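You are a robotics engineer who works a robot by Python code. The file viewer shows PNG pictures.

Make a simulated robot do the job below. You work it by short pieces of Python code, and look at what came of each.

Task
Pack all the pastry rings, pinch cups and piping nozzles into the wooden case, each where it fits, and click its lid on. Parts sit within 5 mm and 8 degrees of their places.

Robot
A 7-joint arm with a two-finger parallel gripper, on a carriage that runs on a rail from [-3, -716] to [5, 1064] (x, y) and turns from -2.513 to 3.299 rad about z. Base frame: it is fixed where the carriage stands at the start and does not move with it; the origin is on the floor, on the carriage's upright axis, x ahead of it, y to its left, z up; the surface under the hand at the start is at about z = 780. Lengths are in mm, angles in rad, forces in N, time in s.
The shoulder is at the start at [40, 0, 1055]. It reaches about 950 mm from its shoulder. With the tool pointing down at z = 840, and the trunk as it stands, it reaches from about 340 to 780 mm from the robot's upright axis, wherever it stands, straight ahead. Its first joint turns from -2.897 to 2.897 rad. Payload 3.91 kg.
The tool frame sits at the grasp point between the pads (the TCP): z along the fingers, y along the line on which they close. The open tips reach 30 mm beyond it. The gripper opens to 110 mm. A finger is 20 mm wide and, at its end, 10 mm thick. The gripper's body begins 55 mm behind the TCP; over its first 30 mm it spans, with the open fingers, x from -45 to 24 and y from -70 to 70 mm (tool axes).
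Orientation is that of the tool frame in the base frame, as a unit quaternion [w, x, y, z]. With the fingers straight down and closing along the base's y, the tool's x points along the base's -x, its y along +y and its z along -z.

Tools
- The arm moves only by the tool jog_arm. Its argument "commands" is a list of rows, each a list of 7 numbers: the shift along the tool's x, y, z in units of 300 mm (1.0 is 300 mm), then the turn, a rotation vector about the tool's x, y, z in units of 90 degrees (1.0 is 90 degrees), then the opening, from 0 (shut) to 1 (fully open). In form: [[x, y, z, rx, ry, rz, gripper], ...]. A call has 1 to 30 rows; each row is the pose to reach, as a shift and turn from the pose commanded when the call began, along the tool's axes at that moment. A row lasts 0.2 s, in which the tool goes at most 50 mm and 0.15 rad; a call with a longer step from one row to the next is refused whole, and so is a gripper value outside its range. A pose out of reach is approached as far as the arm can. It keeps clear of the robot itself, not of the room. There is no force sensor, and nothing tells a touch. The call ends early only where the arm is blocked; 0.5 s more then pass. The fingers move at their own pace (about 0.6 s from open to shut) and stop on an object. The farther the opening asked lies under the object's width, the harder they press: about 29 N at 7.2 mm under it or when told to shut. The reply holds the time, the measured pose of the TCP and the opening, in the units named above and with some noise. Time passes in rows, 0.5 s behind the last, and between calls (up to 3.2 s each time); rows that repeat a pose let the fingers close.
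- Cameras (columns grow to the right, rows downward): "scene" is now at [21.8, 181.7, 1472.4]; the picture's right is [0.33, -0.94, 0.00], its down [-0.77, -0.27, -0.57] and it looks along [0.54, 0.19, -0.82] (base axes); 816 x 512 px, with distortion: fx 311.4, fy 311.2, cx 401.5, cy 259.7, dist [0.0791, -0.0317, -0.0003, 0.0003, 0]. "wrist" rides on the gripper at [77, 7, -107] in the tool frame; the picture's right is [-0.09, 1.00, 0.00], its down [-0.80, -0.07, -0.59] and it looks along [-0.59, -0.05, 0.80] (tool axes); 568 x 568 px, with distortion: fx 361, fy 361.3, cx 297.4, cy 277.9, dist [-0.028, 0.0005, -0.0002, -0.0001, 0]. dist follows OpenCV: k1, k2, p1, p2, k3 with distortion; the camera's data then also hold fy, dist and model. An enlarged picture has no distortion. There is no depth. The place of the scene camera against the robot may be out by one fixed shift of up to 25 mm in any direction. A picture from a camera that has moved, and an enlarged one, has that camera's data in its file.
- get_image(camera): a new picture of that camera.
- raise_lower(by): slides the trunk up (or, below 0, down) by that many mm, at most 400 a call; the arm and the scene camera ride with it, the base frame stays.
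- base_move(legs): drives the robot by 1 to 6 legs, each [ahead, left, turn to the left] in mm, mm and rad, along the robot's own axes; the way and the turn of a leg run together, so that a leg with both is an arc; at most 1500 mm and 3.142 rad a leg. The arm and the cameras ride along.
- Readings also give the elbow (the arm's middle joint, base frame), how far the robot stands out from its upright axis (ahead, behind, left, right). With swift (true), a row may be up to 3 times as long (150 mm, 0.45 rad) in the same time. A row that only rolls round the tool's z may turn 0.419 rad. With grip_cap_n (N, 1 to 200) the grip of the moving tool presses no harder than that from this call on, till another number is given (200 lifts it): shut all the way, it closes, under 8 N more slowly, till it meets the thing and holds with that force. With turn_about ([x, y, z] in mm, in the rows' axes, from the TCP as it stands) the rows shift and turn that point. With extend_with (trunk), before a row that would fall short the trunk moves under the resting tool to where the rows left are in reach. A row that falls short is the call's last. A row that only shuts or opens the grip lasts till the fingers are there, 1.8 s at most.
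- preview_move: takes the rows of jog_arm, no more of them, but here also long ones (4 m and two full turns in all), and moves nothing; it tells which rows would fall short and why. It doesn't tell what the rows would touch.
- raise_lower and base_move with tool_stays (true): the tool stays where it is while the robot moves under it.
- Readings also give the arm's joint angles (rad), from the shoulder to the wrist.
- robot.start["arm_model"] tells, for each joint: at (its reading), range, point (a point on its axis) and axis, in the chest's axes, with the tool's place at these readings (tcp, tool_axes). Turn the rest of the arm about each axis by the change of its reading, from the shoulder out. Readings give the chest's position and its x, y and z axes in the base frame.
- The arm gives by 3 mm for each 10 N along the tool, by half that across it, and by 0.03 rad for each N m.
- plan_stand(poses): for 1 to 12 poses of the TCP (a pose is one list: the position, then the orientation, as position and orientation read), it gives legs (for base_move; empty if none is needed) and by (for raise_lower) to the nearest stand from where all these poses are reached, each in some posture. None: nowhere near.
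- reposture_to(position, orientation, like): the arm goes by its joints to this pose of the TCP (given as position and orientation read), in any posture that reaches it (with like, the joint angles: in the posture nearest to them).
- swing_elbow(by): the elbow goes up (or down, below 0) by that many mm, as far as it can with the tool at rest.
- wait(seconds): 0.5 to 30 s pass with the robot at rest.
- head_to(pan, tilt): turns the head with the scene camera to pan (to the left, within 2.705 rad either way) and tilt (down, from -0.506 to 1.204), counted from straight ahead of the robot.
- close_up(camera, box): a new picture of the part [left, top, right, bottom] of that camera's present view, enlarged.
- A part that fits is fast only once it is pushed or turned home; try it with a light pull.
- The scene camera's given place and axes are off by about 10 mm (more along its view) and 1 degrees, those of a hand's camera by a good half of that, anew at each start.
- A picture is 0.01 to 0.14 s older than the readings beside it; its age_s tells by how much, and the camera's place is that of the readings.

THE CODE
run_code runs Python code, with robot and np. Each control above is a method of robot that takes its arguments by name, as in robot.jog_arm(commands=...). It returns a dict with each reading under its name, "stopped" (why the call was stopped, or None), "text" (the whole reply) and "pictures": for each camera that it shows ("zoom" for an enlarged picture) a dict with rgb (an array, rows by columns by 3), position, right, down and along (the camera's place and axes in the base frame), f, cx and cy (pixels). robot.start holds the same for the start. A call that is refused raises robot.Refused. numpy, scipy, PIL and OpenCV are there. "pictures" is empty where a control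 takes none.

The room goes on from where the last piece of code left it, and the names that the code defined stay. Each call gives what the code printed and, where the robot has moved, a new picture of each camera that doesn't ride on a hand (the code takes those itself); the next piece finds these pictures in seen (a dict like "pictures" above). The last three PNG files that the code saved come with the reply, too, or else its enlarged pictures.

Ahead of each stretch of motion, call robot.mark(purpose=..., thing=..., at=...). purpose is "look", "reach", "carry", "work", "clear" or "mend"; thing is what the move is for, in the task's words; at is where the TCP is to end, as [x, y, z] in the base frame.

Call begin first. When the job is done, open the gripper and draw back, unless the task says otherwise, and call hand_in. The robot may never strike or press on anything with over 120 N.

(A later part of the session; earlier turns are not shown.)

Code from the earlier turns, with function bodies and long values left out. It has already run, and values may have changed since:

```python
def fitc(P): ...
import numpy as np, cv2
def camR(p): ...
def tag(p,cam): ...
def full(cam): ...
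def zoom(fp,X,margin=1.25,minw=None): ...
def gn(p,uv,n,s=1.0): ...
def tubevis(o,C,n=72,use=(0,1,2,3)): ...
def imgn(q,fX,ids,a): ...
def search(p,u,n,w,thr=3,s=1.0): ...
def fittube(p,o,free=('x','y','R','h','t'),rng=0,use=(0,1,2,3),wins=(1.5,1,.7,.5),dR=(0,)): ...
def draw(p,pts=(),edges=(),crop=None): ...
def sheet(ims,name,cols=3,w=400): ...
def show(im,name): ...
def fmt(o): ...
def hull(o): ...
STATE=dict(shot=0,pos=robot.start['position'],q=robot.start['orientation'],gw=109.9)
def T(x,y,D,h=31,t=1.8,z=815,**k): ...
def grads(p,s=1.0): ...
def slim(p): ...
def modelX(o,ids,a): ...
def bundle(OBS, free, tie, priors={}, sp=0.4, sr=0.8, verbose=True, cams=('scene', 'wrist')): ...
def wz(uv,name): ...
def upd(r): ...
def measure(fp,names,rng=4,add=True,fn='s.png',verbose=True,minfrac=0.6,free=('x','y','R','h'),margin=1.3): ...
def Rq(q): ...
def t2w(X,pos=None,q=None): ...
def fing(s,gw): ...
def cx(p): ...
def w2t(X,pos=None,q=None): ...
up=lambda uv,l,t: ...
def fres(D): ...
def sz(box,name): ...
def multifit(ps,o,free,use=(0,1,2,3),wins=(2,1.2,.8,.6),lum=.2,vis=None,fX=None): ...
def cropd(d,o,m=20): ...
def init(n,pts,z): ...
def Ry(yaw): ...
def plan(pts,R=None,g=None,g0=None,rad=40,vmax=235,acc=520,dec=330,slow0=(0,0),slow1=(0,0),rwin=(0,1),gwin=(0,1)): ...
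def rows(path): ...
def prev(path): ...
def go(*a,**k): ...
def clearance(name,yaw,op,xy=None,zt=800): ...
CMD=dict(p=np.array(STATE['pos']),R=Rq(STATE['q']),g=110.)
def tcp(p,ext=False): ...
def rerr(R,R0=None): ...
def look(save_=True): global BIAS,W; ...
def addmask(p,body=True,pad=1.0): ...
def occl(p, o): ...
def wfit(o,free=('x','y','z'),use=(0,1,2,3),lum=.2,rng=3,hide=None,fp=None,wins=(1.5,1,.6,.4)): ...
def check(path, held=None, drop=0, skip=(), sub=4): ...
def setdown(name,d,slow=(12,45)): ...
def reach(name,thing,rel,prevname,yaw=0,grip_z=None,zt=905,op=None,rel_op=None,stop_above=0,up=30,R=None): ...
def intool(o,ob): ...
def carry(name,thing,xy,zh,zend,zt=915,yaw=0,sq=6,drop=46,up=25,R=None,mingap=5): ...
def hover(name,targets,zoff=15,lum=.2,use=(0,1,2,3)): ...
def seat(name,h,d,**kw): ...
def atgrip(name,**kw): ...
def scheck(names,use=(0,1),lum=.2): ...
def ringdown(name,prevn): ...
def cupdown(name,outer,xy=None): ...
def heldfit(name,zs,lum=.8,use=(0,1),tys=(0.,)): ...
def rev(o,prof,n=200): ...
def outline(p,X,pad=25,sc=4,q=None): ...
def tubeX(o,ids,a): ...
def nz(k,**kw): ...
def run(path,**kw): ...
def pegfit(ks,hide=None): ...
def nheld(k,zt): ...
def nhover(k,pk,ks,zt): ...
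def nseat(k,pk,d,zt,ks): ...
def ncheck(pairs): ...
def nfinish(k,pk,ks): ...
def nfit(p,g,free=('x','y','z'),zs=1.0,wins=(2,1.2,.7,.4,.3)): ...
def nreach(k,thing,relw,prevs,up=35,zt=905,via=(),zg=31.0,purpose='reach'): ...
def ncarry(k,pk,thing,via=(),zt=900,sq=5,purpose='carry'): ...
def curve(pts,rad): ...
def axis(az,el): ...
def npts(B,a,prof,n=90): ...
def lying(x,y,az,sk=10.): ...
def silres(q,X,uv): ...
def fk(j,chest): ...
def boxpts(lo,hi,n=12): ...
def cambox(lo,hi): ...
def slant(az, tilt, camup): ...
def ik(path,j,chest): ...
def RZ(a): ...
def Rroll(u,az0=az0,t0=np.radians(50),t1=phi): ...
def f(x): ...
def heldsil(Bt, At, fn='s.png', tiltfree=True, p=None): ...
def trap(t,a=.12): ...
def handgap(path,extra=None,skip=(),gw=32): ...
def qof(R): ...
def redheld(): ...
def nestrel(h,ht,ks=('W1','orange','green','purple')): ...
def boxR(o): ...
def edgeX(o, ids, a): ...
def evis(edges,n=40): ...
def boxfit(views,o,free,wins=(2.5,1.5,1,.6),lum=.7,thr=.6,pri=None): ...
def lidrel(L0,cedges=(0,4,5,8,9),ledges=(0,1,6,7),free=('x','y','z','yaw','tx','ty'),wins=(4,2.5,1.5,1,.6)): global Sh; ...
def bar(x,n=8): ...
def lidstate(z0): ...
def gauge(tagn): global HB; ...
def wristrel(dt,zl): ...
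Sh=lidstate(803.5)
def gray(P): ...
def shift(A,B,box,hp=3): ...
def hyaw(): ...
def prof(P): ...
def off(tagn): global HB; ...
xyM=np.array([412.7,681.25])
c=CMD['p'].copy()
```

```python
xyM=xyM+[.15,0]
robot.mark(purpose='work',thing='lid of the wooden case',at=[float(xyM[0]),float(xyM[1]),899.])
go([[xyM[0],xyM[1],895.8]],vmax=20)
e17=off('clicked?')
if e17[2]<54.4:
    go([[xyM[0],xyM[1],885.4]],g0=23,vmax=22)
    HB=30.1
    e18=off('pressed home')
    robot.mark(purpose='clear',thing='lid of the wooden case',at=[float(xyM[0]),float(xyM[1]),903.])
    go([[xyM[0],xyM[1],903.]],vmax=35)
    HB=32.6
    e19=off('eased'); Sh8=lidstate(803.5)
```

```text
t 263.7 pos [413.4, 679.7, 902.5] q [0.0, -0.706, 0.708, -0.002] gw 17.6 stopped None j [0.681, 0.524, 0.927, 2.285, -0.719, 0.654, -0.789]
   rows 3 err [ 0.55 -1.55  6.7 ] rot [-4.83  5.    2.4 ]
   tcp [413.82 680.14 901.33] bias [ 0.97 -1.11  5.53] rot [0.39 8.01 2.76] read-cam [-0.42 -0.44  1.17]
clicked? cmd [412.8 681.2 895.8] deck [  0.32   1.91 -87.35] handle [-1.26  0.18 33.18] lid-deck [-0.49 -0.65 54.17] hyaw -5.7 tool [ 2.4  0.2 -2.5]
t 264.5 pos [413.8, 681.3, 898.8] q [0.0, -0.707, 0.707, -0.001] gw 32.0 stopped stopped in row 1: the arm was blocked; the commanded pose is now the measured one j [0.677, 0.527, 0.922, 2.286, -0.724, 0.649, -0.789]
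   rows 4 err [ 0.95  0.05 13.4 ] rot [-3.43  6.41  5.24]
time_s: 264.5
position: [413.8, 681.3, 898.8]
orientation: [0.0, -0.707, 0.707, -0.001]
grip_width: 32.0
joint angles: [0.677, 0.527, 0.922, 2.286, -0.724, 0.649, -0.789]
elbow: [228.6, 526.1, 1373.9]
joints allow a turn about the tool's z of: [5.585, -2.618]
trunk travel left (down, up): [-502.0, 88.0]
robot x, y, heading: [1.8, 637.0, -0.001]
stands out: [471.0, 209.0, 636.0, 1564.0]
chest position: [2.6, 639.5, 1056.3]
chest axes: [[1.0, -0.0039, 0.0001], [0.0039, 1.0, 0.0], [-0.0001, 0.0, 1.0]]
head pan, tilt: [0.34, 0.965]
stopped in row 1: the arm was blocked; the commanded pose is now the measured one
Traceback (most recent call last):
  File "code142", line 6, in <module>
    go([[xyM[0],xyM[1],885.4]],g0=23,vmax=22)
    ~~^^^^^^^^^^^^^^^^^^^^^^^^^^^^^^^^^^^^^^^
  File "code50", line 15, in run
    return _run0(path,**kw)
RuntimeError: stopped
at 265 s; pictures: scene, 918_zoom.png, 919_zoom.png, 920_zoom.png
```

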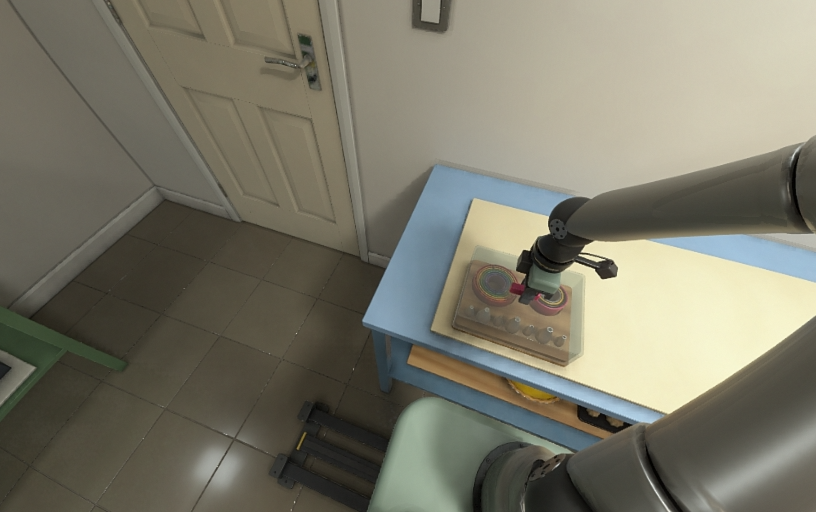

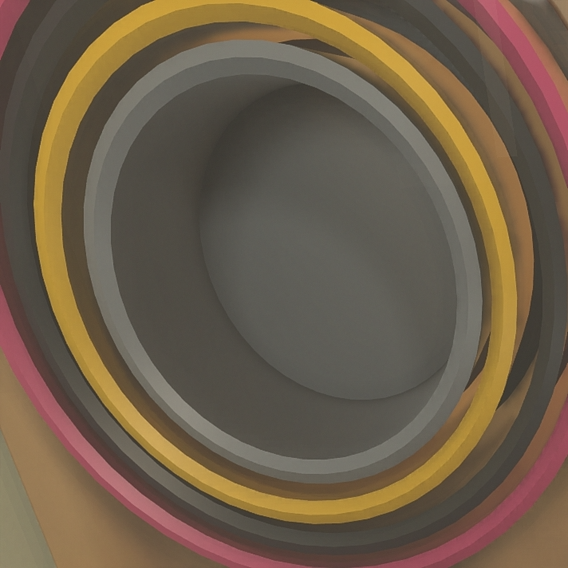

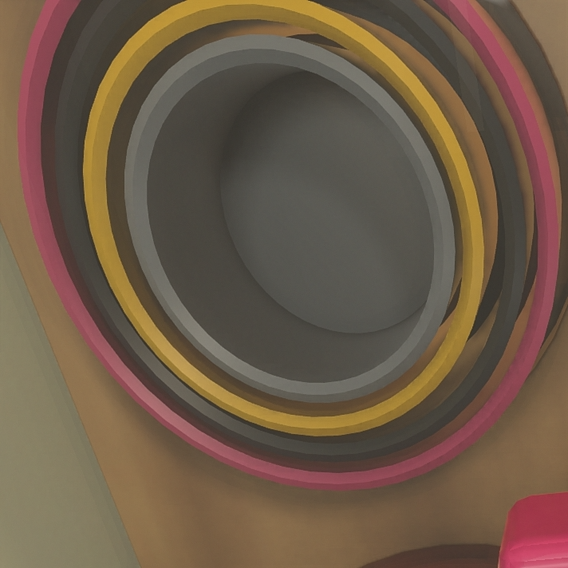

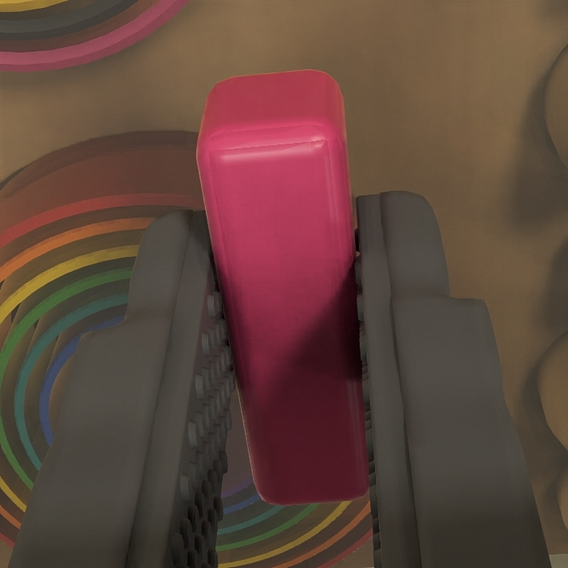

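```python
CMD.update(p=np.array(STATE['pos'],float),R=Rq(STATE['q']),g=32.)
HB=30.1
e18=off('after stop'); Sh8=lidstate(803.5)
print(STATE['r'].keys())
```

```text
tcp [414.86 679.57 898.5 ] bias [ 1.06 -1.73 -0.3 ] rot [ 2.32  3.18 -3.97] read-cam [-1.06  1.73  0.3 ]
after stop cmd [413.8 681.3 898.8] deck [ -0.34   2.25 -83.94] handle [-1.98  0.92 30.24] lid-deck [-0.58 -0.27 53.7 ] hyaw -7.4 tool [ 0.9  1.8 -4. ]
case [413.59 682.37 814.59] lid rim over ledge -0.34 {6: (34, 0.14), 7: (38, -0.15)}
  free [ 0.87 -0.59 -3.42  5.77]
dict_keys(['stopped', 'text', 'time_s', 'position', 'orientation', 'grip_width', 'joint angles', 'elbow', "joints allow a turn about the tool's z of", 'trunk travel left (down, up)', 'robot x, y, heading', 'stands out', 'chest position', 'chest axes', 'head pan, tilt', 'stopped in row 1', 'pictures'])
at 265 s; pictures: c.png
```

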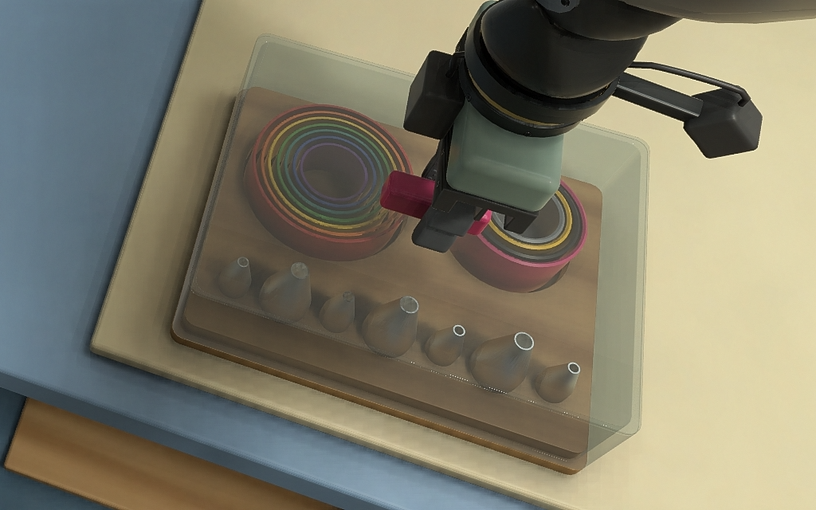

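```python
c=CMD['p'].copy()
robot.mark(purpose='work',thing='lid of the wooden case',at=[float(c[0]),float(c[1]),898.5])
go([c+[-.4,0,-12.5]],vmax=20)
e19=off('pressed home')
tg=np.array([c[0],c[1]-70,1045.])
robot.mark(purpose='clear',thing='lid of the wooden case',at=[float(v) for v in tg])
go([[c[0]-.4,c[1],c[2]+70],tg],g=110,rad=[(35,55)],gwin=(32,-10),slow0=(18,50))
S9=lidstate(803.5)
r=upd(robot.wait(seconds=6))
S10=lidstate(803.5)
A_=gray(Sh)
for n_ in ['Sh_','S9','S10']:
    B_=gray(globals()[n_]); print(n_,{nm:shift(A_,B_,box)[:2].tolist() for nm,box in dict(cups=(555,190,595,275),noz_r=(510,328,585,380),case_fr=(585,178,608,205),rings=(260,110,375,225),lid_fl=(248,28,285,55),lid_fr=(625,128,656,160),lid_nr=(622,410,646,440)).items()})
```

```text
t 265.7 pos [413.7, 681.3, 898.6] q [0.0, -0.707, 0.707, -0.002] gw 32.1 stopped None j [0.668, 0.531, 0.913, 2.283, -0.73, 0.649, -0.784]
   rows 4 err [ 0.3  0.  12.3] rot [-1.41 -1.41  0.  ]
   tcp [414.75 679.67 898.37] bias [ 1.35 -1.63 12.07] rot [ 0.45  1.49 -4.15] read-cam [-1.05  1.63  0.23]
pressed home cmd [413.4 681.3 886.3] deck [ -0.25   2.23 -83.85] handle [-1.97  0.86 30.04] lid-deck [-0.6  -0.26 53.81] hyaw -7.3 tool [-1.   0.1 -4.2]
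t 267.7 pos [412.4, 611.0, 1044.2] q [-0.001, 0.707, -0.707, 0.004] gw 110.4 stopped None j [1.339, 0.23, 1.393, 2.155, -0.283, 0.956, -1.36]
   rows 8 err [-1.4 -0.3 -0.8] rot [-2.83 -5.66  0.  ]
case [413.69 682.29 814.59] lid rim over ledge 0.08 {6: (40, 0.15), 7: (39, -0.38)}
  free [ 0.81 -0.58 -2.72  4.94]
t 273.7 pos [412.4, 611.0, 1043.8] q [0.001, -0.707, 0.708, -0.004] gw 110.4 stopped None j [1.337, 0.23, 1.391, 2.157, -0.283, 0.955, -1.358]
case [413.59 682.32 814.59] lid rim over ledge 0.11 {6: (40, 0.14), 7: (39, -0.43)}
  free [ 0.92 -0.68 -2.3   5.71]
Sh_ {'cups': [-0.08, 0.51], 'noz_r': [0.01, 0.49], 'case_fr': [-0.15, 0.43], 'rings': [0.03, 0.53], 'lid_fl': [0.15, -0.51], 'lid_fr': [0.62, -0.61], 'lid_nr': [0.7, -0.42]}
S9 {'cups': [0.01, 0.01], 'noz_r': [0.2, 0.09], 'case_fr': [-0.01, -0.02], 'rings': [-0.17, 0.13], 'lid_fl': [-0.21, -0.01], 'lid_fr': [0.06, 0.03], 'lid_nr': [0.25, 0.12]}
S10 {'cups': [-0.05, 0.01], 'noz_r': [0.16, 0.1], 'case_fr': [-0.06, -0.06], 'rings': [-0.23, 0.14], 'lid_fl': [-0.21, -0.02], 'lid_fr': [-0.01, -0.02], 'lid_nr': [0.22, 0.15]}
at 274 s; pictures: scene, c.png
```

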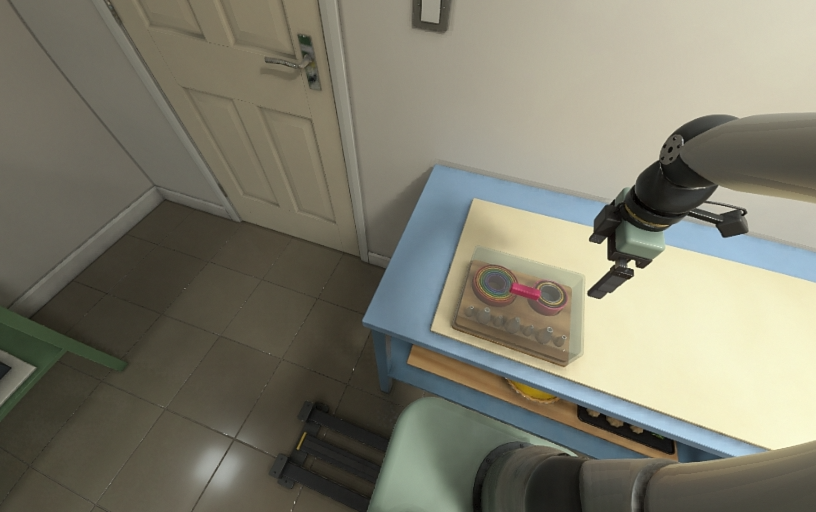

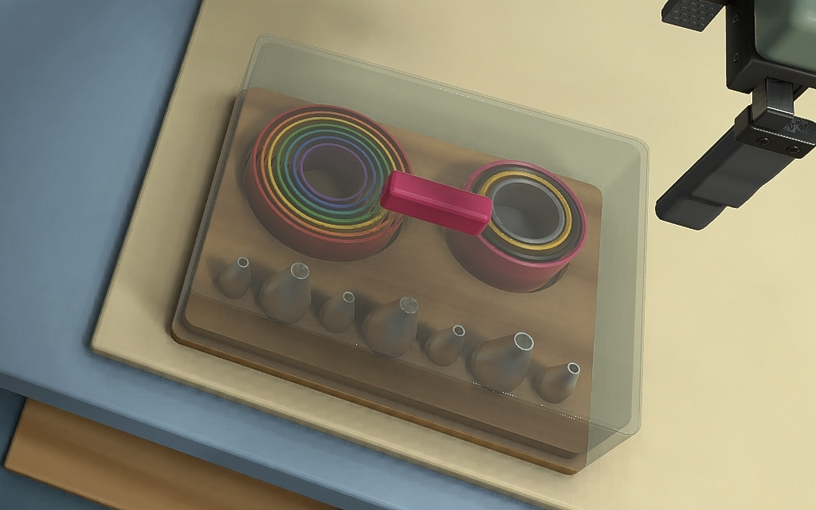

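Request:
hand_in()

```text
Handed in.
```

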